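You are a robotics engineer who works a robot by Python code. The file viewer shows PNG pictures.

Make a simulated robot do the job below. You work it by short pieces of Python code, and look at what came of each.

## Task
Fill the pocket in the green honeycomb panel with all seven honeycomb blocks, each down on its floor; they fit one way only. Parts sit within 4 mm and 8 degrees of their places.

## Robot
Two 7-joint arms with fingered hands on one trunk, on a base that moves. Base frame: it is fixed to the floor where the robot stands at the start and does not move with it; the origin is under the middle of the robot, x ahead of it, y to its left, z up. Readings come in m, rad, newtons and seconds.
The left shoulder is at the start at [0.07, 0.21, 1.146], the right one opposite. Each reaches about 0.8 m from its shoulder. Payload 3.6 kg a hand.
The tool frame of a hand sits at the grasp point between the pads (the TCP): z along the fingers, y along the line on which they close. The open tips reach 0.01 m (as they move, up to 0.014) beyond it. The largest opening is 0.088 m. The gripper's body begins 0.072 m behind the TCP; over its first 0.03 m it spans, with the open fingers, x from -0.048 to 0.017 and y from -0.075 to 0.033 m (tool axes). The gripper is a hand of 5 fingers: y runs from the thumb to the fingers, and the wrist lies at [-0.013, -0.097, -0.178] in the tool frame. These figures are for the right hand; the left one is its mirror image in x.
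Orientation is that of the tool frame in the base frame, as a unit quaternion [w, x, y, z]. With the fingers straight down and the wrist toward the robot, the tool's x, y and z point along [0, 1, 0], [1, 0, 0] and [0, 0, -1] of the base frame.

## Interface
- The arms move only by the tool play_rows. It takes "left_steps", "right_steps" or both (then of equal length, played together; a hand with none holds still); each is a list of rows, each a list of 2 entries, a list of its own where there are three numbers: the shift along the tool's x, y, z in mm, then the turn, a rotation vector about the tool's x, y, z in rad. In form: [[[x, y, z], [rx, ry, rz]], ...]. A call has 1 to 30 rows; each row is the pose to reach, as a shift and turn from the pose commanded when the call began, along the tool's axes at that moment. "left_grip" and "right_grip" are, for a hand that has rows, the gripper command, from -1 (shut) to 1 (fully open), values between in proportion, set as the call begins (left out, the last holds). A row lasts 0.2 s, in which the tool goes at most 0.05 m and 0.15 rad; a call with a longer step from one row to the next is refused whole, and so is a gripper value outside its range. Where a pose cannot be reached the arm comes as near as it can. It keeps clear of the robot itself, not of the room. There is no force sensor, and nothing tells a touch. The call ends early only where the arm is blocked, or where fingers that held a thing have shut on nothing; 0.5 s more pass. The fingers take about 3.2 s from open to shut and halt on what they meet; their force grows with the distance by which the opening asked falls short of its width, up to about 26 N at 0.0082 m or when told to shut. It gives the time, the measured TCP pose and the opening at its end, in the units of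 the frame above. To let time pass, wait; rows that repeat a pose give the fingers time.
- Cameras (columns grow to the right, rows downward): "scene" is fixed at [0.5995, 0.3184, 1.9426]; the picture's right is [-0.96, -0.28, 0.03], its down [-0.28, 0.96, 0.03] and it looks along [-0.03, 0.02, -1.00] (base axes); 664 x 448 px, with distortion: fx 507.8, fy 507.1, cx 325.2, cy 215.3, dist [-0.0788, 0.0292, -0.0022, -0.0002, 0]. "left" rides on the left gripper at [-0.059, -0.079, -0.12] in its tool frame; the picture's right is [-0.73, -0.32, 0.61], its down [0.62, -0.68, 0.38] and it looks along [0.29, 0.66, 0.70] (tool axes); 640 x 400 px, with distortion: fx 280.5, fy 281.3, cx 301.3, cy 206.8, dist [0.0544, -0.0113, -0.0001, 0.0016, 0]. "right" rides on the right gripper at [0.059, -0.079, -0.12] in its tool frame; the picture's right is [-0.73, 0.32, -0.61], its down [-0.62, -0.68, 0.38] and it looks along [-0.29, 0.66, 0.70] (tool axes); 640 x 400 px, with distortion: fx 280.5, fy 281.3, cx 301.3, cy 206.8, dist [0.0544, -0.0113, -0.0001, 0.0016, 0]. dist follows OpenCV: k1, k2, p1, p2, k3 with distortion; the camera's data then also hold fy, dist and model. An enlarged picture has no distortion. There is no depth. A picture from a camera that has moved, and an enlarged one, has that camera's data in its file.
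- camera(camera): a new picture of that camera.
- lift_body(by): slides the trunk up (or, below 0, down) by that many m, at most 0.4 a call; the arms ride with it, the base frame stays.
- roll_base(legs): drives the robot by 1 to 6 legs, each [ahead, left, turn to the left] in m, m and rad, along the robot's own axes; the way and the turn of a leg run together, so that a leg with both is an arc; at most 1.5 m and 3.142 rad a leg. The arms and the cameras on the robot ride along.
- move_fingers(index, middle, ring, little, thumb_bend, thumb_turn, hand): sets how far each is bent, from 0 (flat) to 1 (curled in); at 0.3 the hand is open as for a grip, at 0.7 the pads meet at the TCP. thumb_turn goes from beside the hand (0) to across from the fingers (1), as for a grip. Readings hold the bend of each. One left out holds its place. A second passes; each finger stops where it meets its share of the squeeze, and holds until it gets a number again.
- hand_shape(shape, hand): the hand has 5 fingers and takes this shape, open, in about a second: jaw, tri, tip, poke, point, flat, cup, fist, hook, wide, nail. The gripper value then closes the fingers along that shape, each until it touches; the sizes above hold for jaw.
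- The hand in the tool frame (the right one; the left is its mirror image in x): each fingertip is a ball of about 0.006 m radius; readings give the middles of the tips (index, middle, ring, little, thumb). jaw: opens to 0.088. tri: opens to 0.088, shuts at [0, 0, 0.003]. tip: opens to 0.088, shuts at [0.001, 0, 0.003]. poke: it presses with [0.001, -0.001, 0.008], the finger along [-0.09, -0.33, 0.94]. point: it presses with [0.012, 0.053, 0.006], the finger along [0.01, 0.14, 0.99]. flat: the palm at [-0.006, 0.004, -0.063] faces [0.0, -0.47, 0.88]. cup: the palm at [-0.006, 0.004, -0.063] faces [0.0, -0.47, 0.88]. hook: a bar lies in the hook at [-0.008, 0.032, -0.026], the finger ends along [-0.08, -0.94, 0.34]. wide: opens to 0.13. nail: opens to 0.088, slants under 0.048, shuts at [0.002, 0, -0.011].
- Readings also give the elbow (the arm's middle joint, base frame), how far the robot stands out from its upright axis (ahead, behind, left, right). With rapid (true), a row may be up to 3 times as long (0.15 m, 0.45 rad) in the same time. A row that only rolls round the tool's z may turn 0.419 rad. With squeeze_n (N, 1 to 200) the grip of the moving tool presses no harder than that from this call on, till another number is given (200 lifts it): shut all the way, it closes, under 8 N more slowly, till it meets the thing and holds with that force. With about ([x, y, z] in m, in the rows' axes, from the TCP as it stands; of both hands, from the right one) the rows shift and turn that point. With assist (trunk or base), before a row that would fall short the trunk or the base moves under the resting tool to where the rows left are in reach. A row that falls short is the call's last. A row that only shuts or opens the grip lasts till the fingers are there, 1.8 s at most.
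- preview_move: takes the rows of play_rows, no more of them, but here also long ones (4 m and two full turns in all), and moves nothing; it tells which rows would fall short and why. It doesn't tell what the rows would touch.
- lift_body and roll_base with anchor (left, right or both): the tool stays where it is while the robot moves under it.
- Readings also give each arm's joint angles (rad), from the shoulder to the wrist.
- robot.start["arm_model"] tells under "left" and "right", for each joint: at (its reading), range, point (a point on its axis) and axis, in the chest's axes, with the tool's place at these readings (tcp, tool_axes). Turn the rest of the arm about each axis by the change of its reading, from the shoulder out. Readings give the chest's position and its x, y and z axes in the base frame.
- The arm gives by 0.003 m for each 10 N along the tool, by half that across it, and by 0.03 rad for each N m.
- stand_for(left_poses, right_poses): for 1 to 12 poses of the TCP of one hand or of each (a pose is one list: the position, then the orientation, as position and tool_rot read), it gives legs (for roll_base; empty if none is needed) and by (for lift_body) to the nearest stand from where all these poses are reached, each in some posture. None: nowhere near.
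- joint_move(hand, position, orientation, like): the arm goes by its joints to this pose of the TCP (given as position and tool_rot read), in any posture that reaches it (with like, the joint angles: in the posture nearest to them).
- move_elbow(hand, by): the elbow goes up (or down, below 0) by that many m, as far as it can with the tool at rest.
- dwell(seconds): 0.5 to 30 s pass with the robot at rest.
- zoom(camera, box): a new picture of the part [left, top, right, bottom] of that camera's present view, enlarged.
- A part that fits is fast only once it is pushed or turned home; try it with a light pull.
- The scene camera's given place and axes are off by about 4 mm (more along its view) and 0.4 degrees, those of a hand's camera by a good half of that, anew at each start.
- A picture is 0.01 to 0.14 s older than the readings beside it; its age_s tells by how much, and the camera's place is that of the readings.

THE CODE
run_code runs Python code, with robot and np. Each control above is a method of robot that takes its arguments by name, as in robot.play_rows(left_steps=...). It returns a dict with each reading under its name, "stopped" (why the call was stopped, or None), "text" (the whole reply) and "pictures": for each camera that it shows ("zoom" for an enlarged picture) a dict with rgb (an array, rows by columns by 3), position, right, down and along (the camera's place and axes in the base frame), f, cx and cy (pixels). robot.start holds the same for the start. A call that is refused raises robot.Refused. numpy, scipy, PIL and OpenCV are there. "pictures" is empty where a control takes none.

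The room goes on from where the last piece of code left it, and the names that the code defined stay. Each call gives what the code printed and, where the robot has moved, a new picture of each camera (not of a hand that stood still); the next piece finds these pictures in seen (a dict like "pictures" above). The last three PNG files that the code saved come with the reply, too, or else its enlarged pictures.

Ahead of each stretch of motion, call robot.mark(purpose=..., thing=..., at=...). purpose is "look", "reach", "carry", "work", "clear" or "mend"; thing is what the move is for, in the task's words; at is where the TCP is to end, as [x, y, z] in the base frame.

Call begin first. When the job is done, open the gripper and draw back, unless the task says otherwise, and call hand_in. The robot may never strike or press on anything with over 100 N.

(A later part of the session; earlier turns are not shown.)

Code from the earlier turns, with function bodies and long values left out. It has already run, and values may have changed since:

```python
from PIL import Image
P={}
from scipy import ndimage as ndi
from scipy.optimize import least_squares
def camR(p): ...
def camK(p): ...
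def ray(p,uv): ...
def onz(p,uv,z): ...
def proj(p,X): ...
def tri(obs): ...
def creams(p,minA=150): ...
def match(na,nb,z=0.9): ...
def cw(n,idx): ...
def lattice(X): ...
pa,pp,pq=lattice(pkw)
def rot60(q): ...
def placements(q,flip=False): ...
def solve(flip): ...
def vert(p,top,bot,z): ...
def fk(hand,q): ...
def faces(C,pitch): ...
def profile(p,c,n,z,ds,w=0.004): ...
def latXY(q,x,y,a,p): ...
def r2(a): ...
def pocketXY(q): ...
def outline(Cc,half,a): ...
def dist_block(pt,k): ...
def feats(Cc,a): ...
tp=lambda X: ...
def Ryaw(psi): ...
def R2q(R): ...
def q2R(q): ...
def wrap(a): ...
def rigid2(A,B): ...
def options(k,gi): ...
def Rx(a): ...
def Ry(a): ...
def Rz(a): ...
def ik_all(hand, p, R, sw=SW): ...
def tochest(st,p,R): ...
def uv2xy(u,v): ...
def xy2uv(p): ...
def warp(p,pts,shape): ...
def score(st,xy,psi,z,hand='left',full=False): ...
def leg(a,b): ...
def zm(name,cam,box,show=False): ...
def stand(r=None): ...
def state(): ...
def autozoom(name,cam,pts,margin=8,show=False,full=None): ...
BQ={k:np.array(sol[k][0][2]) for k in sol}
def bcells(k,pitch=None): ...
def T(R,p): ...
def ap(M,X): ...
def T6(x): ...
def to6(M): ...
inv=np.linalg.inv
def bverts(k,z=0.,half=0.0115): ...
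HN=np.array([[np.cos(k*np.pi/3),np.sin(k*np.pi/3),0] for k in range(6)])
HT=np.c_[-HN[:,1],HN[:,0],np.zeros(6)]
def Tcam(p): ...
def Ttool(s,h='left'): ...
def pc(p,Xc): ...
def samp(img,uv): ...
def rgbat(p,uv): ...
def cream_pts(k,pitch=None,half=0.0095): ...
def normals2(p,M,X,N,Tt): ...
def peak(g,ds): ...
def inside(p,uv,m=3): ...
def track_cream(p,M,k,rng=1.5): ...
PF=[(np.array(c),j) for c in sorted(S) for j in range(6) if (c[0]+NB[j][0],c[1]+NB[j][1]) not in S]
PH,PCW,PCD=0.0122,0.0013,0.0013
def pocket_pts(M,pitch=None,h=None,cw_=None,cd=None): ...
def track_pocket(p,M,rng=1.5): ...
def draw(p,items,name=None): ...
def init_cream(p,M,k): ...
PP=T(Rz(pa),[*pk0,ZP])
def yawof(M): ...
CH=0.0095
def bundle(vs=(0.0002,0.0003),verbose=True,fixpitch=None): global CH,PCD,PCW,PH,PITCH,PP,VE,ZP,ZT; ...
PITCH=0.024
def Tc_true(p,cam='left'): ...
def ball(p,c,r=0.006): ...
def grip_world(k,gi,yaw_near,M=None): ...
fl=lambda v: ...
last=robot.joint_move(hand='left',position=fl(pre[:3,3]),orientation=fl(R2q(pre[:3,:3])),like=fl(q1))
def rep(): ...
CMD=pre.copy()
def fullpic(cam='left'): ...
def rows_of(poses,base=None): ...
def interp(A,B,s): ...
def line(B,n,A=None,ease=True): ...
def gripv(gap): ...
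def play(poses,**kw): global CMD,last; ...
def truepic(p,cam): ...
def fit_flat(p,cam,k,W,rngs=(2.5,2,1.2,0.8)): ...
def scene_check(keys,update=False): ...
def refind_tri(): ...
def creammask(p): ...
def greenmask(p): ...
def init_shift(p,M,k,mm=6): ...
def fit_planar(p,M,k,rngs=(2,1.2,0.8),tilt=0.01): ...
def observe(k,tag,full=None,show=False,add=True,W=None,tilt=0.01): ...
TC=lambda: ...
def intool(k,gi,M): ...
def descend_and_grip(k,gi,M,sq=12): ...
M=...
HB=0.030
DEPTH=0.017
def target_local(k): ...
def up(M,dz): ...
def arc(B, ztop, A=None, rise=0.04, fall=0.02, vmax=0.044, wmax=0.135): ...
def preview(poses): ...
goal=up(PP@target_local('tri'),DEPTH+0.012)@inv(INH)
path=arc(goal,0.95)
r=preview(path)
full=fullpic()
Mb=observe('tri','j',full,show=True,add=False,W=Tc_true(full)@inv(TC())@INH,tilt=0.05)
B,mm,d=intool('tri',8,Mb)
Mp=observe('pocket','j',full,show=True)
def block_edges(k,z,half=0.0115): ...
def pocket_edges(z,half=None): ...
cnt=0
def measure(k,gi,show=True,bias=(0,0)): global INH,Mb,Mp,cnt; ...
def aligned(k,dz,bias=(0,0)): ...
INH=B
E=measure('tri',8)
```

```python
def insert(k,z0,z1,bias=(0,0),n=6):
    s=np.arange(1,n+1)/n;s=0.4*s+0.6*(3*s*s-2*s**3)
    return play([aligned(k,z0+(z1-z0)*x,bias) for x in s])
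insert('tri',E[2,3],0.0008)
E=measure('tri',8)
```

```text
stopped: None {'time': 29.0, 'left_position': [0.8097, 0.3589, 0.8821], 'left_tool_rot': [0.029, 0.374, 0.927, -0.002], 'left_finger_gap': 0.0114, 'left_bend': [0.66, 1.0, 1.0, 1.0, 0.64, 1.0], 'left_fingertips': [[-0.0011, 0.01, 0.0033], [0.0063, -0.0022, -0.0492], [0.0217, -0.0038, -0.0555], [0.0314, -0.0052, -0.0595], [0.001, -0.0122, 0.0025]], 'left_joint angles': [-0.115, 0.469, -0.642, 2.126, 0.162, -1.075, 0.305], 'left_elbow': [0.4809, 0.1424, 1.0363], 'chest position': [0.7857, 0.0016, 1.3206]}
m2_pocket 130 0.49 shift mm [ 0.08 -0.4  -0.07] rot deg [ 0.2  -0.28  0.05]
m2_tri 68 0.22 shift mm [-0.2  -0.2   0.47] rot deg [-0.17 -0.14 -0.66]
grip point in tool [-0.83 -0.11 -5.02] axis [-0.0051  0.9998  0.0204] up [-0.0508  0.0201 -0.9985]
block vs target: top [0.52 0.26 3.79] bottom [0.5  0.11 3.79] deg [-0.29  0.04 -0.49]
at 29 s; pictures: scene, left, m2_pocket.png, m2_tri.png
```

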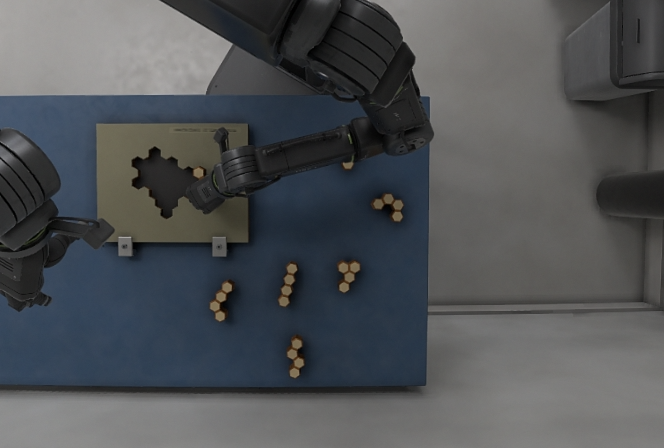

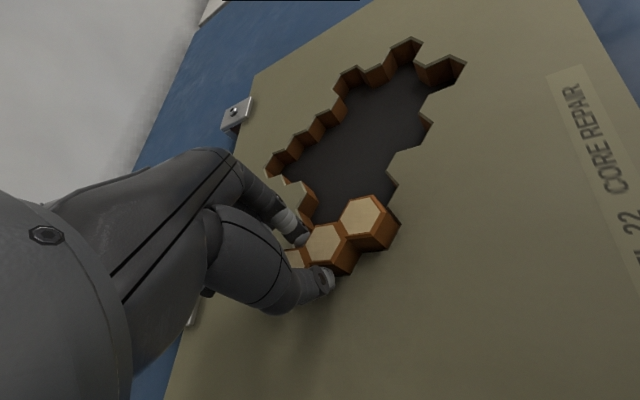

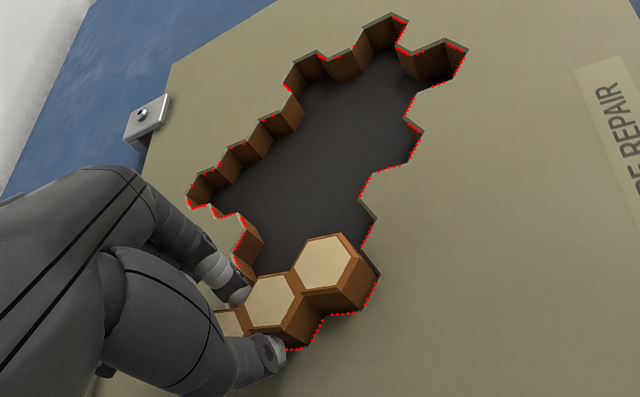

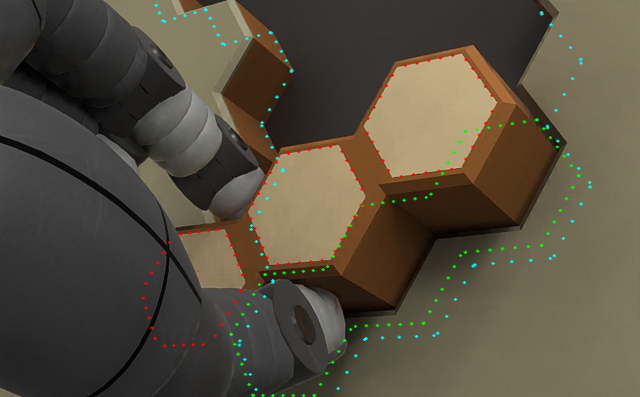

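```python
def release(thing,lift0=0.0,gap=0.031,rise=0.035,hold=3):
    A=up(CMD,lift0);Bt=up(CMD,rise)
    robot.mark(purpose='clear',thing=thing,at=fl(Bt[:3,3]))
    play([A]*hold+line(Bt,3,A),left_grip=gripv(gap))
PL={}
def check_placed(keys,show=True):
    global cnt,Mp
    cnt+=1;full=fullpic();Mp=observe('pocket',f'm{cnt}',full,show=show,add=False)
    for k in keys:
        M=observe(k,f'm{cnt}',full,show=show and k==keys[-1],add=False,W=Tc_true(full)@Mp@target_local(k),tilt=0.03)
        E=inv(Mp@target_local(k))@M;print('  placed',k,(E[:3,3]*1000).round(2),np.degrees(to6(E)[3:]).round(2));PL[k]=E
release('three-cell honeycomb block',lift0=0.0025)
check_placed(['tri'])
```

```text
stopped: None {'time': 30.9, 'left_position': [0.8099, 0.3579, 0.9138], 'left_tool_rot': [0.029, 0.374, 0.927, 0.0], 'left_finger_gap': 0.0306, 'left_bend': [0.55, 0.93, 0.95, 0.96, 0.56, 1.0], 'left_fingertips': [[-0.0001, 0.021, 0.0042], [0.0073, -0.0026, -0.0401], [0.021, -0.0058, -0.0467], [0.0313, -0.0066, -0.052], [-0.0003, -0.0235, 0.0017]], 'left_joint angles': [-0.096, 0.478, -0.628, 2.225, 0.183, -1.182, 0.316], 'left_elbow': [0.4793, 0.1512, 1.0374], 'chest position': [0.7866, 0.0028, 1.3209]}
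m3_pocket 166 0.51 shift mm [-0.42 -0.89 -0.15] rot deg [0.14 0.03 0.07]
m3_tri 76 0.21 shift mm [0.88 0.92 0.44] rot deg [-0.06  0.06 -0.31]
  placed tri [1.11 0.64 0.44] [-0.04  0.08 -0.31]
at 31 s; pictures: scene, left, m3_pocket.png, m3_tri.png
```

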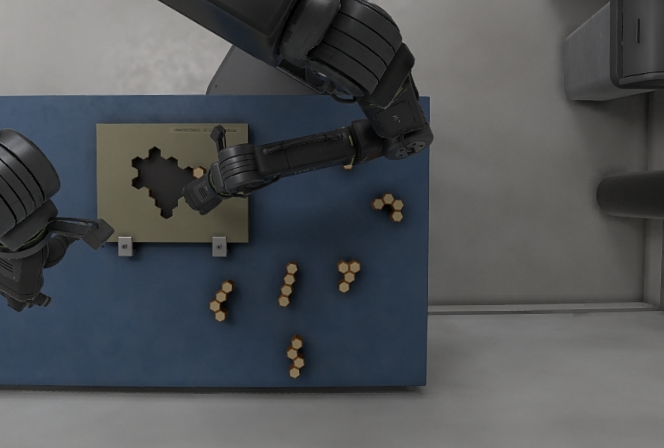

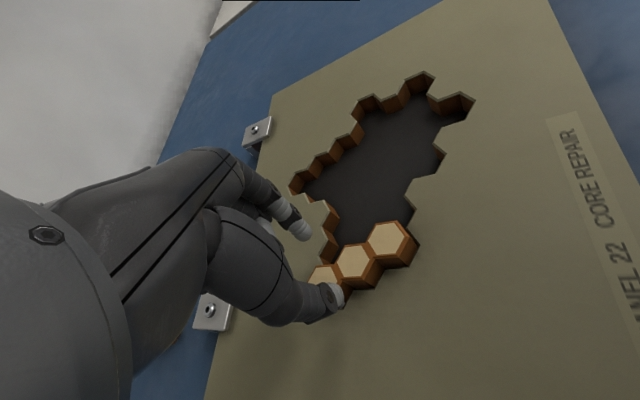

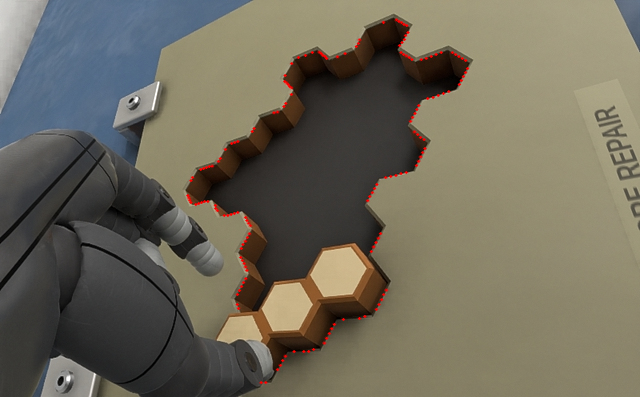

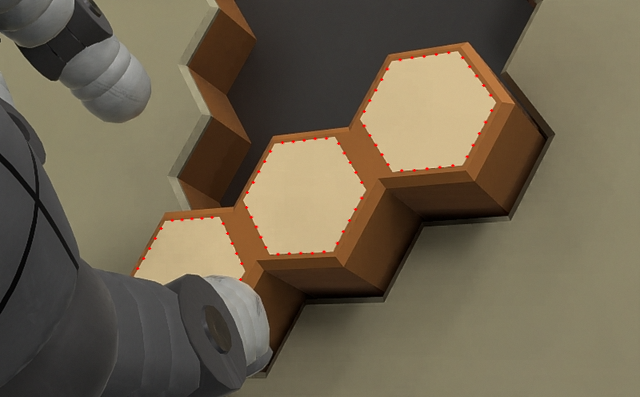

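```python
GRIP=np.array([-0.0005,0,-0.0018])
def pick_pose(k,gi,yaw,dz=0):
    m,psi=grip_world(k,gi,yaw);return T(Ryaw(psi),m+[0,0,dz])
def place_pose(k,gi,yaw,dz=0):
    m,psi=grip_world(k,gi,yaw,PP@target_local(k));return T(Ryaw(psi),m+[0,0,dz])
def trial(k,gi,ky,py):
    a=pick_pose(k,gi,ky);b=place_pose(k,gi,py)
    ps=[up(CMD,0.02),up(a,0.05),a,up(a,0.07),interp(up(a,0.07),up(b,0.07),0.5),up(b,0.07),b]
    print(k,gi,ky,py,robot.preview_move(left_steps=rows_of(ps))['text'].split('left fingertips')[0].strip())
for a in [('wave',5,52,-74),('wave',5,52,106),('wave',3,22,76),('wave',7,22,76),('worm',6,-17,-74),('worm',6,163,106),('worm',3,133,76),('pistol',6,-12,-74),('pistol',4,18,-44),('arch',3,-47,-14),('bar',7,2,46)]: trial(*a)
```

```text
wave 5 52 -74 every row is in reach
wave 5 52 106 every row is in reach
wave 3 22 76 every row is in reach
wave 7 22 76 left hand would fall short: row 3 (row 3: the arm is stretched; short by 0.004 m and 0.0 rad; another posture of the arm reaches the last pose; with assist the robot looks for a place from which the rows are in reach)
worm 6 -17 -74 every row is in reach
worm 6 163 106 every row is in reach
worm 3 133 76 every row is in reach
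pistol 6 -12 -74 every row is in reach
pistol 4 18 -44 every row is in reach
arch 3 -47 -14 every row is in reach
bar 7 2 46 every row is in reach
at 31 s; pictures: scene
```

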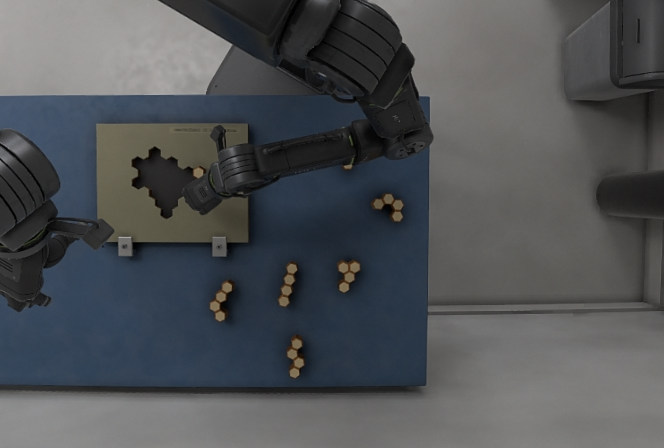

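```python
def margins(M,sw=np.arange(-60,140,15)):
    r=ik_all('left',*tochest(stand(),M[:3,3],M[:3,:3]),np.radians(sw))
    for s,q,mm,e in zip(sw,r[0][0],r[1][0],r[2]):
        if mm>-0.03: print('  ',s,q.round(2),round(mm,2),e.round(2))
for y in (106,-74): print(y);margins(place_pose('wave',5,y,0.03))
```

```text
106
   135 [ 1.68 -0.29 -2.5   1.94  1.07 -1.28  2.98] 0.02 [0.36 0.1  0.01]
-74
   75 [ 0.98  0.39 -1.53  1.55  1.69 -1.33 -1.55] 0.09 [ 0.31  0.3  -0.16]
   90 [ 1.18  0.37 -1.79  1.55  1.88 -1.14 -1.59] 0.27 [ 0.34  0.29 -0.12]
   105 [ 1.35  0.31 -2.04  1.55  2.11 -0.97 -1.68] 0.44 [ 0.36  0.28 -0.08]
   120 [ 1.51  0.21 -2.27  1.55  2.39 -0.83 -1.83] 0.29 [ 0.37  0.25 -0.04]
   135 [ 1.63  0.08 -2.48  1.55  2.73 -0.72 -2.05] 0.08 [ 0.38  0.22 -0.  ]
at 31 s; pictures: none, as the robot has not moved
```

```python
THING=dict(tri='three-cell honeycomb block',wave='zigzag honeycomb block',worm='hooked honeycomb block',pistol='pistol-shaped honeycomb block',arch='arched honeycomb block',bar='four-cell straight honeycomb block',prop='three-armed honeycomb block')
def reach(k,gi,yaw,ztop=0.94):
    global M,cnt
    a=pick_pose(k,gi,yaw);path=arc(up(a,0.023),ztop,rise=0.0,fall=0.005)
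    r=robot.preview_move(left_steps=rows_of(path))
    if 'every row is in reach' not in r['text']: print(r['text']);return False
    robot.mark(purpose='reach',thing=THING[k],at=fl(a[:3,3]))
    play(path);cnt+=1
    M=observe(k,f'm{cnt}',show=True,add=False);intool(k,gi,M);return True
def scene_placed(keys,show=True):
    p=zm('sp','scene',[112,140,236,224]);Wp,t,rms=fit_flat(p,'scene','pocket',PP);print('pocket',t['ok'].sum(),round(rms,2),((Wp-PP)[:2,3]*1000).round(2))
    for k in keys:
        W,t,rms=fit_flat(p,'scene',k,Wp@target_local(k))
        if W is None: print(k,'hidden');continue
        E=inv(Wp@target_local(k))@W;print('  scene placed',k,t['ok'].sum(),round(rms,2),(E[:2,3]*1000).round(2),round(np.degrees(yawof(E)),2));PL[k]=E
    if show: Image.fromarray(p['rgb']).save('/tmp/sp.png')
scene_check(['wave'])
reach('wave',5,52)
scene_placed(['tri'])
```

```text
scene wave 120 0.24 shift [ 0.03 -0.05] -0.01
stopped: None {'time': 35.1, 'left_position': [0.5329, 0.6568, 0.904], 'left_tool_rot': [0.001, 0.323, 0.946, -0.001], 'left_finger_gap': 0.0306, 'left_bend': [0.55, 0.93, 0.95, 0.96, 0.56, 1.0], 'left_fingertips': [[-0.0001, 0.021, 0.0042], [0.0068, -0.0036, -0.0391], [0.021, -0.0058, -0.0467], [0.0313, -0.0066, -0.052], [-0.0001, -0.0233, 0.0032]], 'left_joint angles': [0.466, 0.745, -0.321, 1.122, 1.162, -0.942, -0.62], 'left_elbow': [0.4378, 0.2958, 1.1263], 'chest position': [0.7859, 0.0037, 1.3199]}
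m4_wave 93 0.23 shift mm [-0.   -0.07 -0.75] rot deg [-0.08  0.16  0.  ]
grip point in tool [-0.47 -0.28 23.91] axis [0.0016 1.     0.004 ] up [-0.0058  0.004  -1.    ]
pocket 179 0.37 [-0.02  0.  ]
  scene placed tri 90 0.35 [0.91 0.27] -0.26
at 35 s; pictures: scene, left, m4_wave.png, sp.png
```

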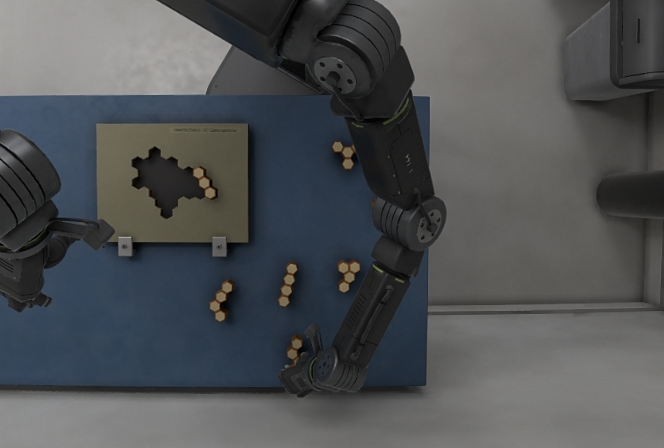

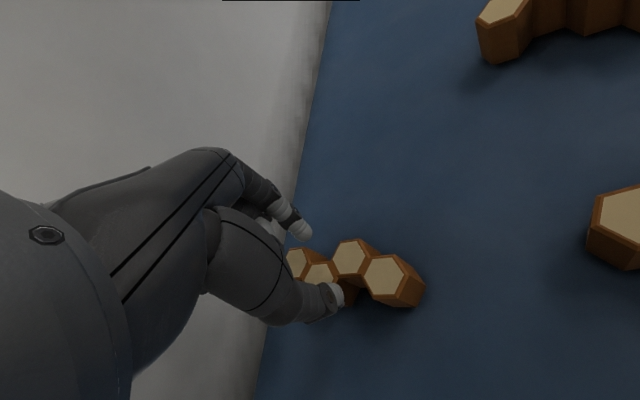

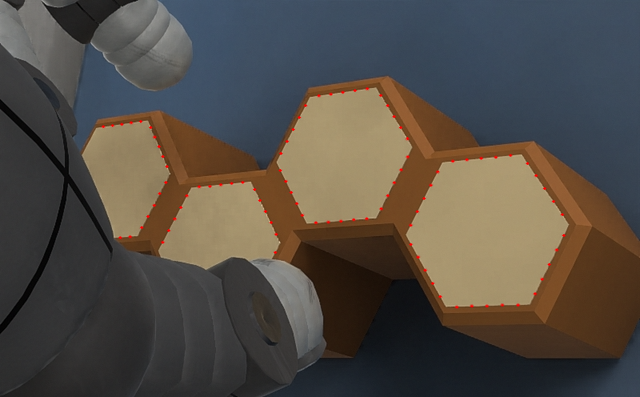

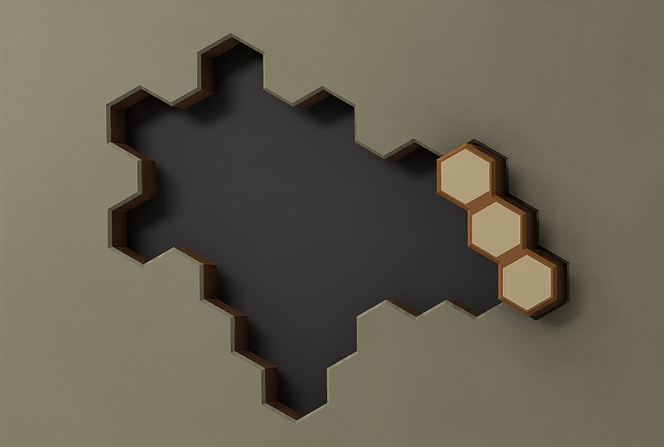

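```python
def grip(k,gi,sq=12):
    global M,cnt,INH
    descend_and_grip(k,gi,M);cnt+=1
    M=observe(k,f'm{cnt}',add=False);B,mm,d=intool(k,gi,M)
    if np.abs(mm-GRIP).max()>0.002: print('NOT GRIPPED');return False
    play([CMD],left_grip=-1,squeeze_n=sq);cnt+=1
    M=observe(k,f'm{cnt}',show=True,add=False,tilt=0.05);INH,mm,d=intool(k,gi,M);return True
def carry(k,gi,dz=0.040,ztop=0.955,bias=(0,0)):
    tl=target_local(k).copy();tl[:2,3]+=bias
    goal=PP@tl@inv(INH);path=arc(up(goal,dz),ztop,fall=0.008)
    print('rows',len(path),'yaw',np.degrees(np.arctan2(goal[1,1],goal[0,1])))
    r=robot.preview_move(left_steps=rows_of(path))
    if 'every row is in reach' not in r['text']: print(r['text']);return None
    robot.mark(purpose='carry',thing=THING[k],at=fl(goal[:3,3]))
    play(path);return measure(k,gi)
grip('wave',5)
```

```text
grip point in tool [-0.47 -0.28 23.91] axis [0.0016 1.     0.004 ] up [-0.0058  0.004  -1.    ]
stopped: None {'time': 36.5, 'left_position': [0.5347, 0.6557, 0.8783], 'left_tool_rot': [0.001, 0.323, 0.946, -0.001], 'left_finger_gap': 0.0306, 'left_bend': [0.55, 0.93, 0.95, 0.96, 0.56, 1.0], 'left_fingertips': [[-0.0001, 0.021, 0.0042], [0.0068, -0.0036, -0.0391], [0.021, -0.0058, -0.0467], [0.0313, -0.0066, -0.052], [-0.0001, -0.0233, 0.0032]], 'left_joint angles': [0.473, 0.703, -0.328, 1.035, 1.173, -0.897, -0.691], 'left_elbow': [0.4506, 0.2977, 1.1171], 'chest position': [0.786, 0.0037, 1.3199]}
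m5_wave 69 0.24 shift mm [-0.67 -0.26  1.51] rot deg [-0.1   0.12 -0.06]
grip point in tool [ 0.25 -0.73 -1.  ] axis [0.0016 1.     0.0049] up [-0.004   0.0049 -1.    ]
stopped: None {'time': 38.4, 'left_position': [0.5345, 0.6555, 0.8782], 'left_tool_rot': [0.001, 0.323, 0.946, -0.001], 'left_finger_gap': 0.0082, 'left_bend': [0.65, 0.98, 0.99, 1.0, 0.64, 1.0], 'left_fingertips': [[-0.0015, 0.0095, 0.0044], [0.007, -0.0032, -0.046], [0.0215, -0.0063, -0.0518], [0.0307, -0.0057, -0.0562], [-0.0001, -0.0119, 0.002]], 'left_joint angles': [0.471, 0.705, -0.326, 1.037, 1.173, -0.897, -0.689], 'left_elbow': [0.4506, 0.2977, 1.1171], 'chest position': [0.786, 0.0037, 1.3199]}
m6_wave 68 0.27 shift mm [-0.33 -0.98  1.84] rot deg [-0.46  1.58 -2.48]
grip point in tool [-0.32 -0.82 -1.33] axis [-0.0406  0.9988  0.0256] up [-0.0205  0.0248 -0.9995]
at 38 s; pictures: scene, left, m6_wave.png
```

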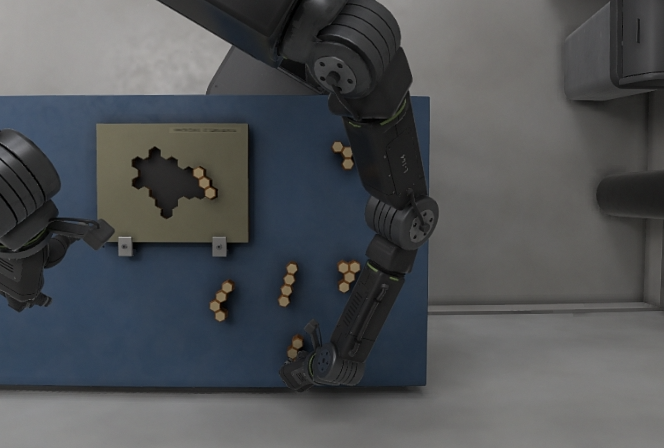

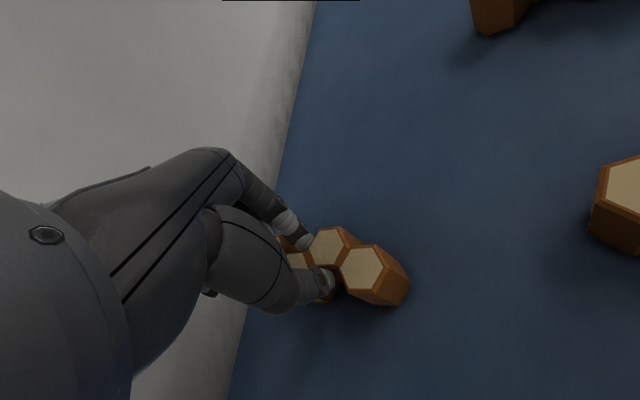

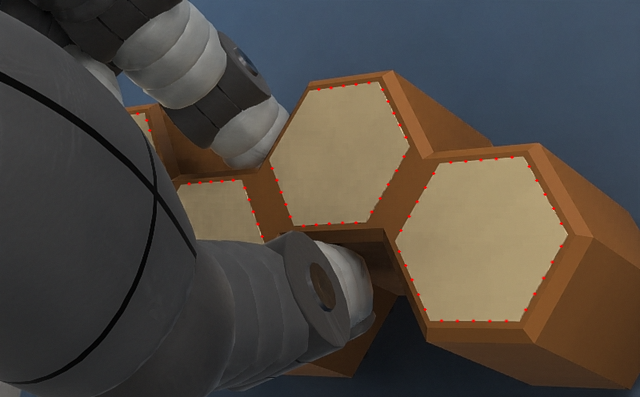

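```python
INH=INH@T(Rz(np.pi),[0,0,0])
E=carry('wave',5,bias=(0.0003,0))
```

```text
rows 23 yaw -71.5123701408333
stopped: None {'time': 44.0, 'left_position': [0.872, 0.3411, 0.9229], 'left_tool_rot': [0.014, 0.987, 0.159, -0.009], 'left_finger_gap': 0.0072, 'left_bend': [0.65, 1.0, 1.0, 1.0, 0.66, 1.0], 'left_fingertips': [[-0.0006, 0.0107, 0.004], [0.0073, -0.0024, -0.0487], [0.0211, -0.0033, -0.0546], [0.0312, -0.0041, -0.0591], [-0.0019, -0.013, 0.003]], 'left_joint angles': [1.134, 0.387, -1.709, 1.573, 1.85, -1.192, -1.525], 'left_elbow': [0.5817, 0.4014, 1.1947], 'chest position': [0.7871, 0.0047, 1.3199]}
m7_pocket 63 1.0 shift mm [-1.12  0.36  3.25] rot deg [-0.59  1.57 -0.28]
m7_wave 65 0.21 shift mm [-0.81 -0.14 -0.4 ] rot deg [-2.76  1.25  7.34]
grip point in tool [-1.13 -0.95 -0.91] axis [ 0.0872  0.9961 -0.0154] up [ 0.0129 -0.0166 -0.9998]
block vs target: top [-0.14 -1.56 35.95] bottom [-0.27 -2.71 35.98] deg [-2.18  0.39  7.33]
at 44 s; pictures: scene, left, m7_pocket.png, m7_wave.png
```

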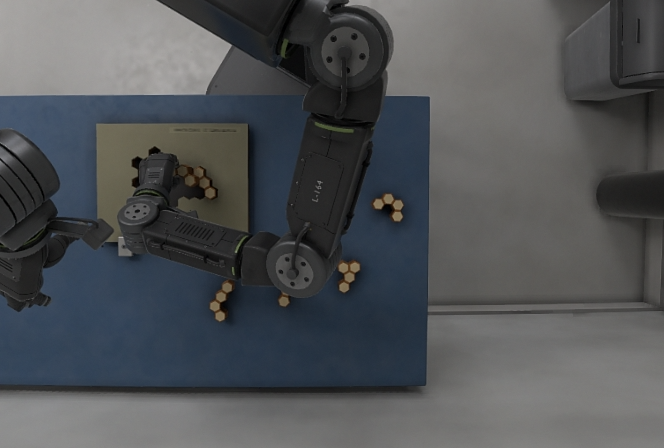

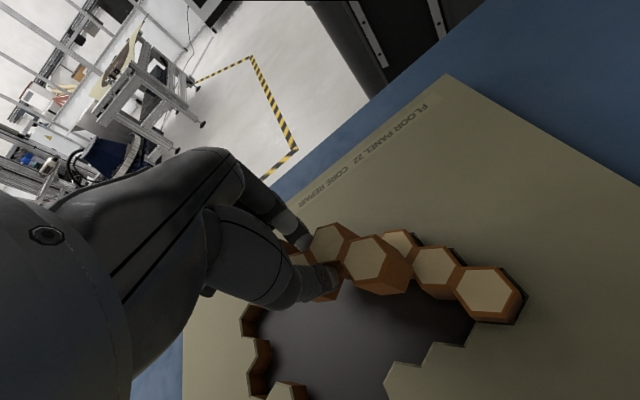

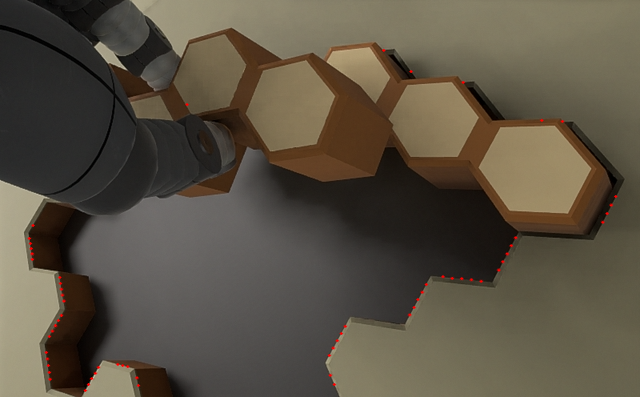

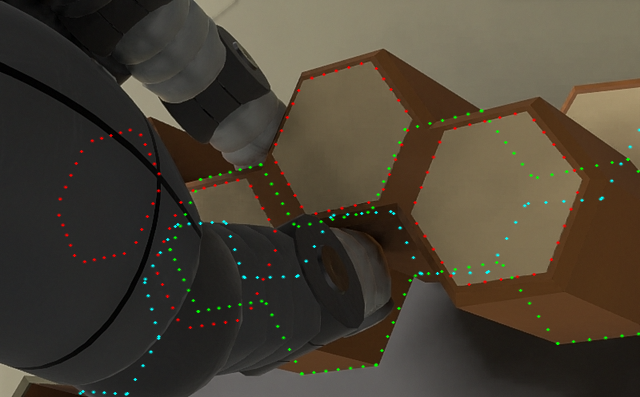

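```python
def occluded(Xc,Mblk,k,grow=0.001):
    # is the camera ray to the points Xc (camera frame) cut by block k at pose Mblk
    Mi=inv(Mblk);o=Mi[:3,3];X=ap(Mi,Xc);d=X-o;hit=np.zeros(len(X),bool)
    Np=np.r_[HN,[[0,0,1.],[0,0,-1.]]]
    for c in bcells(k):
        off=np.r_[HN[:,:2]@c+0.0115+grow,grow,HB];den=d@Np.T;num=off-Np@o;tt=num/np.where(np.abs(den)<1e-12,1e-12,den)
        t0=np.where(den<0,tt,-9).max(1);t1=np.where(den>0,tt,9).min(1)
        hit|=(t0<t1)&(t0<1-0.002/np.linalg.norm(d,axis=1))
    return hit
def track_pocket(p,M,rng=1.5,occ=()):
    X,N,Tt,sl=pocket_pts(M);uv,n,s=normals2(p,M,X,N,Tt)
    im=p['rgb'].astype(float);ds=np.linspace(-rng,rng,61);U=uv[:,None]+n[:,None]*(ds[None,:]*s[:,None])[...,None]
    sm=ndi.gaussian_filter(im,[1,1,0])
    lum=samp(sm@[0.3,0.59,0.11],U);ch=samp((sm[...,1]+4)/(sm[...,0]+4),U)
    far=sl<-0.12;near=sl>0.03
    gl=np.gradient(np.sqrt(lum+5),axis=1);gc=np.gradient(ch,axis=1)
    dc,_,okc=peak(gc,ds)
    wgt=np.where(far[:,None],np.exp(-0.5*((ds[None]-dc[:,None])*s[:,None]/2.5)**4),1)
    d,g,ok=peak(gl*wgt,ds);e=uv+n*(d*s)[:,None];w=np.maximum(0.6*s,2.5)[:,None]
    at=lambda q:np.stack([samp(sm[...,k],q) for k in range(3)],-1)
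    ci=at(e-n*w*1.3);co=at(e+n*w)
    green=lambda c:(c[:,1]>0.85*c[:,0])&(c[:,1]<1.06*c[:,0])&(c[:,2]<0.9*c[:,1])&(c[:,1]>22)
    ok&=inside(p,e)&green(co)&np.where(far,okc&(ci[:,1]<0.8*ci[:,0]),near&(ci[:,1]<0.85*co[:,1])&(~green(ci)|(ci[:,1]<0.4*co[:,1])))
    Xc=ap(M,X)
    for k,Mk in occ: ok&=~occluded(Xc,Mk,k)
    return dict(e=e,n=n,s=s,ok=ok,far=far)
def locate_panel(full,held=None,show=True,use_placed=True):
    tag=f'm{cnt}';M0=inv(Tc_true(full))@PP;Tn=Tcam(full)
    V=pocket_pts(M0)[0];uv=pc(full,ap(M0,V));V=V[inside(full,uv)]
    pics=[autozoom(tag+'_pocket','left',ap(Tn@M0,V),full=full,margin=14)]
    if held:
        V2=V[np.linalg.norm(V[:,:2]-target_local(held[0])[:2,3],axis=1)<0.055]
        if len(V2): pics.append(autozoom(tag+'_pocket2','left',ap(Tn@M0,V2),full=full,margin=10))
    x=np.zeros(6);pri=np.r_[[0.001]*3,[0.002]*3]
    for rng in (2.2,1.5,1.0,0.7):
        Mc=T6(x)@M0;pl={k:target_local(k)@PL[k] for k in PL};occ=[(k,Mc@v) for k,v in pl.items()]+([held] if held else []);F=[]
        for p in pics:
            t=track_pocket(p,Mc,rng,occ);F.append((p,pocket_pts(Mc)[0],t,'pocket'))
        if use_placed:
            for k,v in pl.items():
                p=pics[0];t=track_cream(p,Mc@v,k,rng);X=ap(v,cream_pts(k,None,CH)[0])
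                if held: t['ok']&=~occluded(ap(Mc,X),held[1],held[0])
                F.append((p,X,t,k))
        res=lambda x:[((pc(p,ap(T6(x)@M0,X[t['ok']]))-t['e'][t['ok']])*t['n'][t['ok']]).sum(1) for p,X,t,_ in F]
        def f(x):
            r=np.concatenate(res(x))/0.6;return np.r_[np.sign(r)*np.sqrt(np.log1p(r*r))*0.6,x/pri]
        r=least_squares(f,x,x_scale=0.001);x=r.x
    Mc=T6(x)@M0
    print('panel fit',{(n,i):(len(e),round(float(np.sqrt(np.mean(e**2))),2)) for i,((p,X,t,n),e) in enumerate(zip(F,res(x))) if len(e)},'corr',(x*1000).round(2))
    if show: draw(pics[0],[(t['e'][t['ok']],(255,0,0)) for p,X,t,n in F if p is pics[0]],tag+'_pocket')
    return Mc
def measure(k,gi,show=True,use_placed=True):
    global INH,cnt,Mb,Mp
    cnt+=1;full=fullpic()
    Mb=observe(k,f'm{cnt}',full,add=False,W=Tc_true(full)@inv(TC())@INH,tilt=0.1);INH,mm,d=intool(k,gi,Mb)
    Mp=locate_panel(full,(k,Mb),show,use_placed)
    E=inv(Mp@target_local(k))@Mb;eb=ap(E,[0,0,-HB])+[0,0,HB]
    print('block vs target: top',(E[:3,3]*1000).round(2),'bottom',(eb*1000).round(2),'deg',np.degrees(to6(E)[3:]).round(2))
    p=P[f'm{cnt}_{k}']
    if show: draw(p,[(pc(p,ap(Mb,block_edges(k,-HB))),(0,255,0)),(pc(p,ap(Mb,cream_pts(k)[0])),(255,0,0))],f'm{cnt}_{k}')
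    return E
E=measure('wave',5,use_placed=False,show=False)
E=measure('wave',5)
```

```text
m8_wave 65 0.18 shift mm [-0.01  0.02  0.05] rot deg [ 0.07  0.02 -0.  ]
grip point in tool [-1.13 -0.98 -0.96] axis [ 0.0871  0.9961 -0.0142] up [ 0.0128 -0.0154 -0.9998]
panel fit {('pocket', 0): (61, 0.51), ('pocket', 1): (46, 0.46)} corr [-0.1   0.37  0.6  -0.08  0.92  0.59]
block vs target: top [-0.15 -0.52 40.65] bottom [-1.16 -1.72 40.69] deg [-2.18  2.06  7.12]
m9_wave 66 0.18 shift mm [-0.  0. -0.] rot deg [-0.01  0.02  0.01]
grip point in tool [-1.13 -0.98 -0.96] axis [ 0.0872  0.9961 -0.0142] up [ 0.0131 -0.0154 -0.9998]
panel fit {('pocket', 0): (61, 0.67), ('pocket', 1): (47, 0.67), ('tri', 2): (72, 0.31)} corr [-0.71 -0.05  0.15 -0.35  2.77 -1.73]
block vs target: top [ 0.02 -0.49 40.  ] bottom [-0.92 -1.71 40.04] deg [-2.22  1.93  7.07]
at 44 s; pictures: m9_pocket.png, m9_wave.png
```

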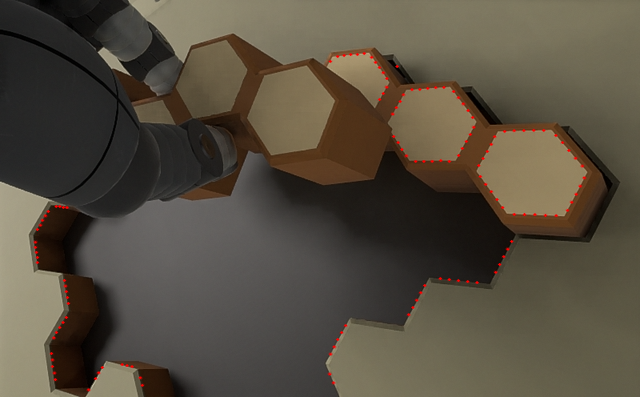

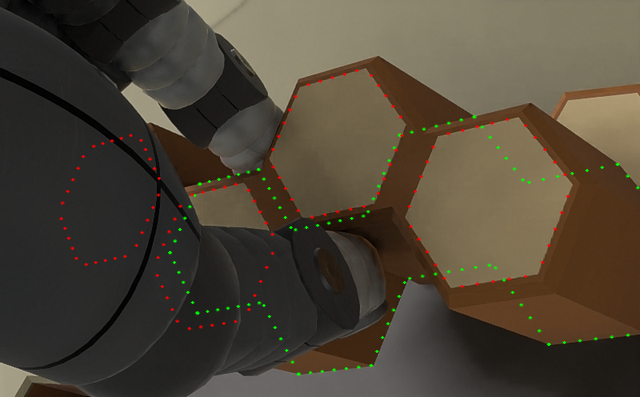

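```python
bias=(0.0004,0.0)
play(line(aligned('wave',0.0335,bias),3))
E=measure('wave',5)
```

```text
stopped: None {'time': 45.2, 'left_position': [0.8714, 0.341, 0.9154], 'left_tool_rot': [-0.004, 0.995, 0.1, 0.008], 'left_finger_gap': 0.0083, 'left_bend': [0.65, 1.0, 1.0, 1.0, 0.65, 1.0], 'left_fingertips': [[-0.0006, 0.0107, 0.004], [0.0073, -0.0024, -0.0487], [0.0211, -0.0033, -0.0546], [0.0315, -0.0035, -0.0585], [0.0, -0.0128, 0.0033]], 'left_joint angles': [1.134, 0.365, -1.721, 1.562, 1.815, -1.222, -1.62], 'left_elbow': [0.5876, 0.3991, 1.1926], 'chest position': [0.7872, 0.0047, 1.3199]}
m10_wave 67 0.29 shift mm [0.76 0.02 0.22] rot deg [ 1.19 -0.38 -4.67]
grip point in tool [-0.39 -0.85 -1.17] axis [0.0057 1.     0.0031] up [ 0.0024  0.003  -1.    ]
panel fit {('pocket', 0): (56, 0.53), ('pocket', 1): (45, 0.61), ('tri', 2): (80, 0.27)} corr [-0.13 -1.41  1.04 -0.4   2.4  -3.03]
block vs target: top [ 0.71  0.29 33.27] bottom [ 1.22  0.54 33.27] deg [ 0.52 -0.96 -4.43]
at 45 s; pictures: scene, left, m10_pocket.png, m10_wave.png
```

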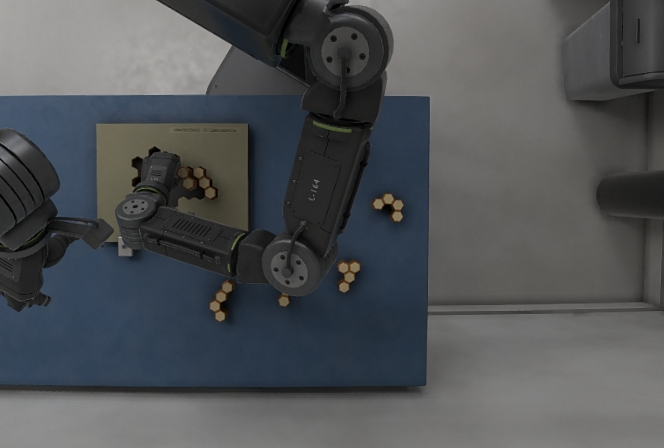

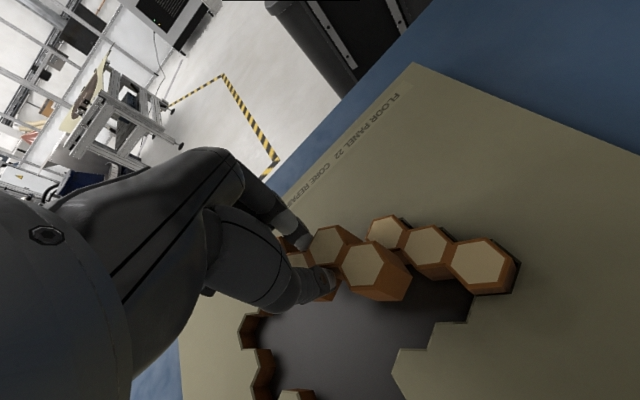

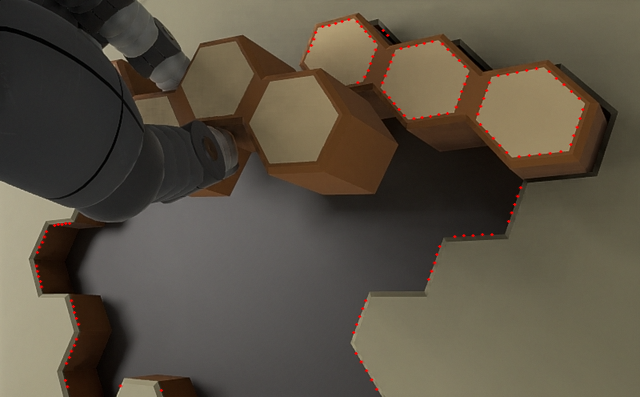

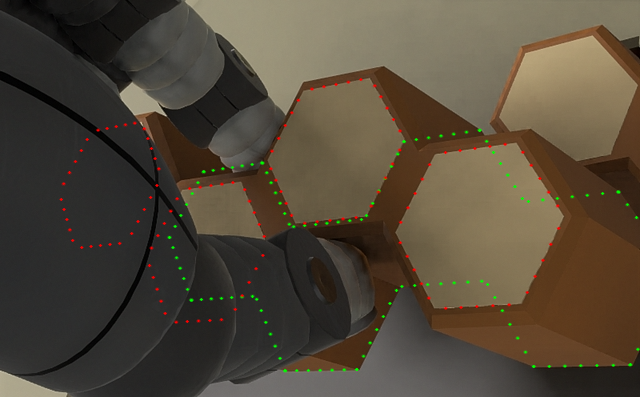

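```python
play(line(aligned('wave',0.0322,bias),2))
E=measure('wave',5)
```

```text
stopped: None {'time': 46.1, 'left_position': [0.8723, 0.3418, 0.9157], 'left_tool_rot': [-0.003, 0.99, 0.138, -0.002], 'left_finger_gap': 0.0083, 'left_bend': [0.65, 1.0, 1.0, 1.0, 0.65, 1.0], 'left_fingertips': [[-0.0006, 0.0107, 0.004], [0.0073, -0.0024, -0.0487], [0.0211, -0.0033, -0.0546], [0.0315, -0.0035, -0.0585], [0.0, -0.0128, 0.0033]], 'left_joint angles': [1.127, 0.379, -1.716, 1.574, 1.81, -1.194, -1.552], 'left_elbow': [0.5842, 0.4011, 1.1924], 'chest position': [0.7872, 0.0048, 1.3199]}
m11_wave 66 0.22 shift mm [-0.06  0.06  0.1 ] rot deg [-0.07  0.12 -0.04]
grip point in tool [-0.43 -0.92 -1.27] axis [0.005  1.     0.0024] up [ 0.0047  0.0024 -1.    ]
panel fit {('pocket', 0): (64, 0.52), ('pocket', 1): (46, 0.55), ('tri', 2): (79, 0.24)} corr [ 0.6  -1.1   0.18 -0.83  2.08 -3.65]
block vs target: top [ 0.42 -0.11 32.81] bottom [ 0.33  0.08 32.81] deg [ 0.36  0.17 -0.2 ]
at 46 s; pictures: scene, left, m11_pocket.png, m11_wave.png
```

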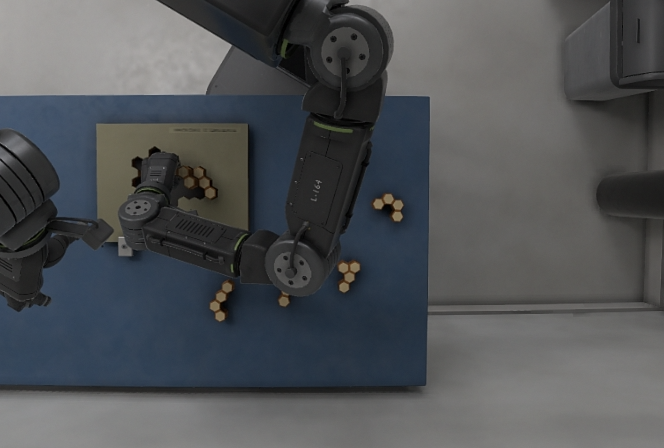

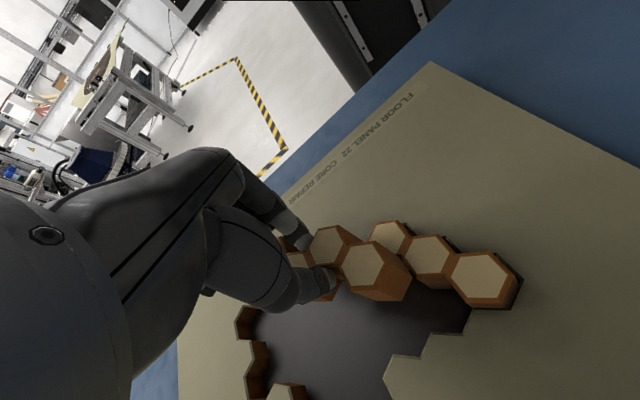

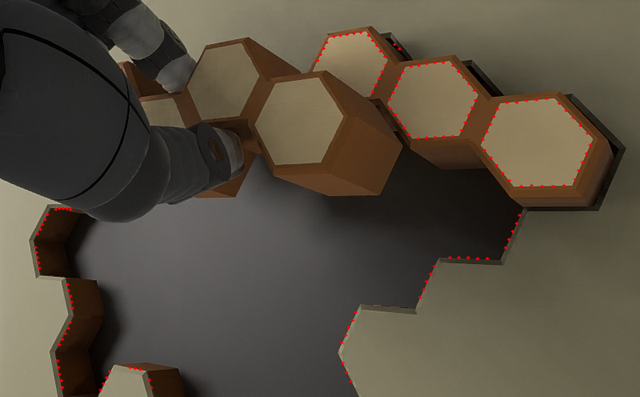

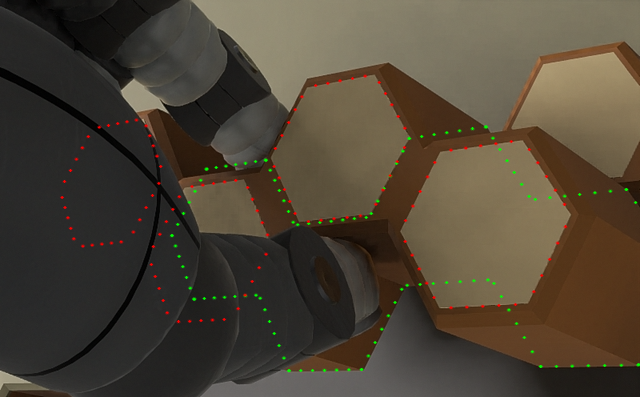

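```python
def seat(k,gi,bias,zmid=0.012,zend=0.0008):
    global E
    insert(k,E[2,3],zmid,bias,n=5);I0=INH.copy()
    E=measure(k,gi);d=to6(inv(I0)@INH)
    if abs(E[2,3]-zmid)>0.0018 or np.abs(to6(E)[3:5]).max()>np.radians(1.8): print('CHECK: not entering freely');return False
    if zend is None: return True
    insert(k,E[2,3],zend,bias,n=3);E=measure(k,gi);return True
seat('wave',5,(0.0003,-0.0001))
```

```text
stopped: None {'time': 47.5, 'left_position': [0.8721, 0.3411, 0.8944], 'left_tool_rot': [0.002, 0.991, 0.137, 0.0], 'left_finger_gap': 0.0083, 'left_bend': [0.65, 1.0, 1.0, 1.0, 0.65, 1.0], 'left_fingertips': [[-0.0006, 0.0107, 0.004], [0.0073, -0.0024, -0.0487], [0.0211, -0.0033, -0.0546], [0.0315, -0.0035, -0.0585], [0.0, -0.0128, 0.0033]], 'left_joint angles': [1.086, 0.36, -1.717, 1.51, 1.803, -1.183, -1.602], 'left_elbow': [0.5849, 0.3931, 1.1773], 'chest position': [0.7872, 0.0048, 1.3199]}
m12_wave 67 0.27 shift mm [ 0.07 -0.06 -0.09] rot deg [ 0.05 -0.12 -0.06]
grip point in tool [-0.37 -0.84 -1.19] axis [0.0039 1.     0.0027] up [ 0.0025  0.0027 -1.    ]
panel fit {('pocket', 0): (59, 0.56), ('pocket', 1): (46, 0.48), ('tri', 2): (81, 0.26)} corr [-0.12 -1.37  0.31  0.8   2.5  -2.84]
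block vs target: top [ 0.8  -0.26 12.19] bottom [ 0.79 -0.41 12.19] deg [-0.29  0.04 -0.2 ]
stopped: None {'time': 48.6, 'left_position': [0.8713, 0.3409, 0.8826], 'left_tool_rot': [-0.001, 0.99, 0.142, -0.001], 'left_finger_gap': 0.0083, 'left_bend': [0.65, 1.0, 1.0, 1.0, 0.65, 1.0], 'left_fingertips': [[-0.0006, 0.0107, 0.004], [0.0073, -0.0024, -0.0487], [0.0211, -0.0033, -0.0546], [0.0315, -0.0035, -0.0585], [0.0, -0.0128, 0.0033]], 'left_joint angles': [1.065, 0.351, -1.723, 1.482, 1.787, -1.169, -1.611], 'left_elbow': [0.5871, 0.39, 1.1712], 'chest position': [0.7872, 0.0047, 1.3199]}
m13_wave 67 0.24 shift mm [-0.07  0.03  0.09] rot deg [-0.23 -0.5  -0.08]
grip point in tool [-0.43 -0.89 -1.27] axis [ 0.0025  1.     -0.0036] up [-0.0048 -0.0036 -1.    ]
panel fit {('pocket', 0): (58, 0.48), ('pocket', 1): (44, 0.53), ('tri', 2): (88, 0.24)} corr [-0.17 -0.9   0.05  0.05  3.54 -3.14]
block vs target: top [0.65 0.19 0.15] bottom [0.83 0.1  0.15] deg [-0.18 -0.33  0.2 ]
at 49 s; pictures: scene, left, m12_wave.png, m13_pocket.png, m13_wave.png
```

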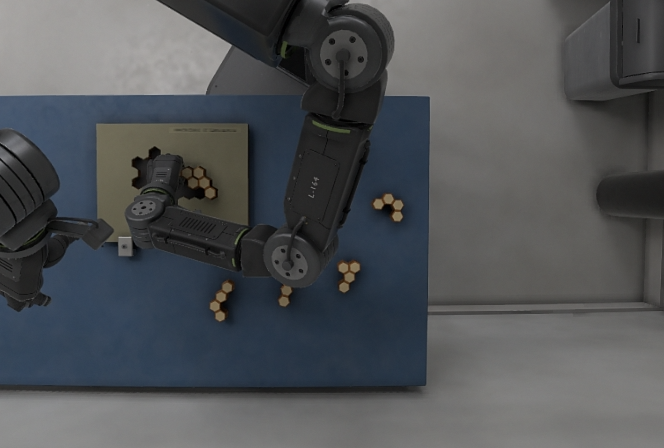

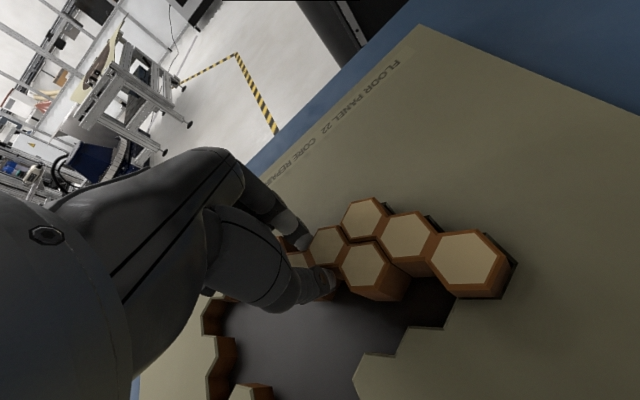

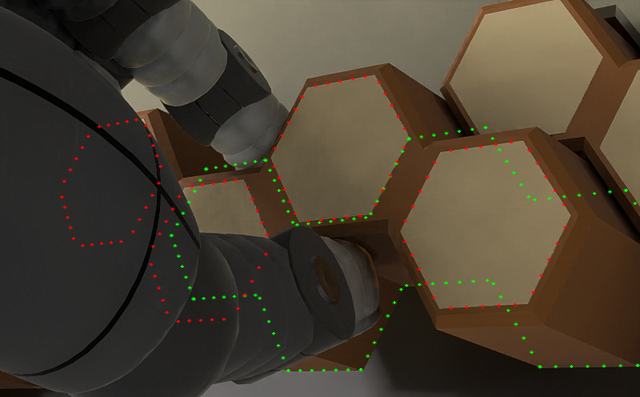

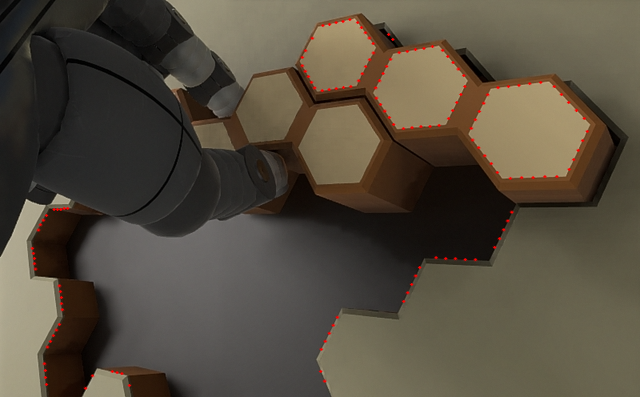

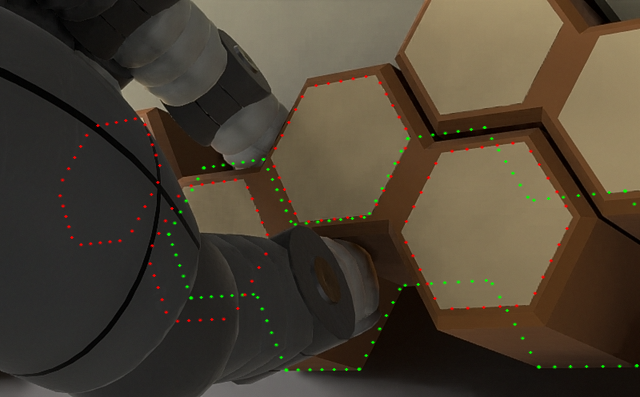

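```python
play([aligned('wave',0.0005,(-0.0004,-0.0003))])
E=measure('wave',5,show=False,use_placed=False)
release(THING['wave'])
PL['wave']=np.eye(4)
scene_check(['worm'])
reach('worm',6,-17)
scene_placed(['tri','wave'])
```

```text
stopped: None {'time': 49.0, 'left_position': [0.8709, 0.3407, 0.8828], 'left_tool_rot': [-0.001, 0.99, 0.142, -0.001], 'left_finger_gap': 0.0083, 'left_bend': [0.65, 1.0, 1.0, 1.0, 0.65, 1.0], 'left_fingertips': [[-0.0006, 0.0107, 0.004], [0.0073, -0.0024, -0.0487], [0.0211, -0.0033, -0.0546], [0.0315, -0.0035, -0.0585], [0.0, -0.0128, 0.0033]], 'left_joint angles': [1.065, 0.353, -1.724, 1.485, 1.785, -1.169, -1.611], 'left_elbow': [0.5877, 0.3904, 1.173], 'chest position': [0.7872, 0.0047, 1.3199]}
m14_wave 68 0.18 shift mm [ 0.06 -0.06 -0.15] rot deg [ 0.28 -0.09 -0.03]
grip point in tool [-0.39 -0.82 -1.12] axis [0.0019 1.     0.0007] up [-0.0077  0.0007 -1.    ]
panel fit {('pocket', 0): (58, 0.38), ('pocket', 1): (46, 0.3)} corr [ 0.49 -0.46  0.64  0.38  1.12 -0.11]
block vs target: top [0.01 0.14 0.9 ] bottom [0.18 0.21 0.9 ] deg [ 0.14 -0.32  0.24]
stopped: None {'time': 51.8, 'left_position': [0.87, 0.3419, 0.9183], 'left_tool_rot': [-0.001, 0.99, 0.142, -0.001], 'left_finger_gap': 0.0326, 'left_bend': [0.55, 0.93, 0.95, 0.96, 0.55, 1.0], 'left_fingertips': [[0.0004, 0.0217, 0.003], [0.0081, -0.0033, -0.0395], [0.0209, -0.0061, -0.046], [0.0292, -0.0072, -0.0522], [-0.0006, -0.0225, 0.0024]], 'left_joint angles': [1.134, 0.389, -1.717, 1.59, 1.817, -1.189, -1.541], 'left_elbow': [0.5805, 0.4007, 1.1939], 'chest position': [0.7871, 0.0047, 1.3199]}
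scene worm 120 0.24 shift [0.01 0.  ] -0.01
stopped: None {'time': 55.9, 'left_position': [0.7265, 0.583, 0.9043], 'left_tool_rot': [0.0, 0.806, 0.591, 0.0], 'left_finger_gap': 0.0326, 'left_bend': [0.55, 0.93, 0.95, 0.96, 0.55, 1.0], 'left_fingertips': [[0.0004, 0.0217, 0.003], [0.0081, -0.0033, -0.0395], [0.0209, -0.0061, -0.046], [0.0292, -0.0072, -0.0522], [-0.0006, -0.0225, 0.0024]], 'left_joint angles': [1.086, 0.644, -1.489, 0.995, 2.058, -1.068, -1.56], 'left_elbow': [0.5051, 0.3872, 1.1988], 'chest position': [0.7862, 0.0044, 1.3186]}
m15_worm 88 0.2 shift mm [-0.81  0.55 -0.8 ] rot deg [0.17 0.01 0.17]
grip point in tool [-0.52 -0.18 23.66] axis [0.007  1.     0.0017] up [-0.0029  0.0017 -1.    ]
pocket 196 0.87 [-0.11 -0.28]
  scene placed tri 90 0.37 [1.12 0.73] -0.35
  scene placed wave 120 0.34 [0.14 0.72] -0.31
at 56 s; pictures: scene, left, m15_worm.png, sp.png
```

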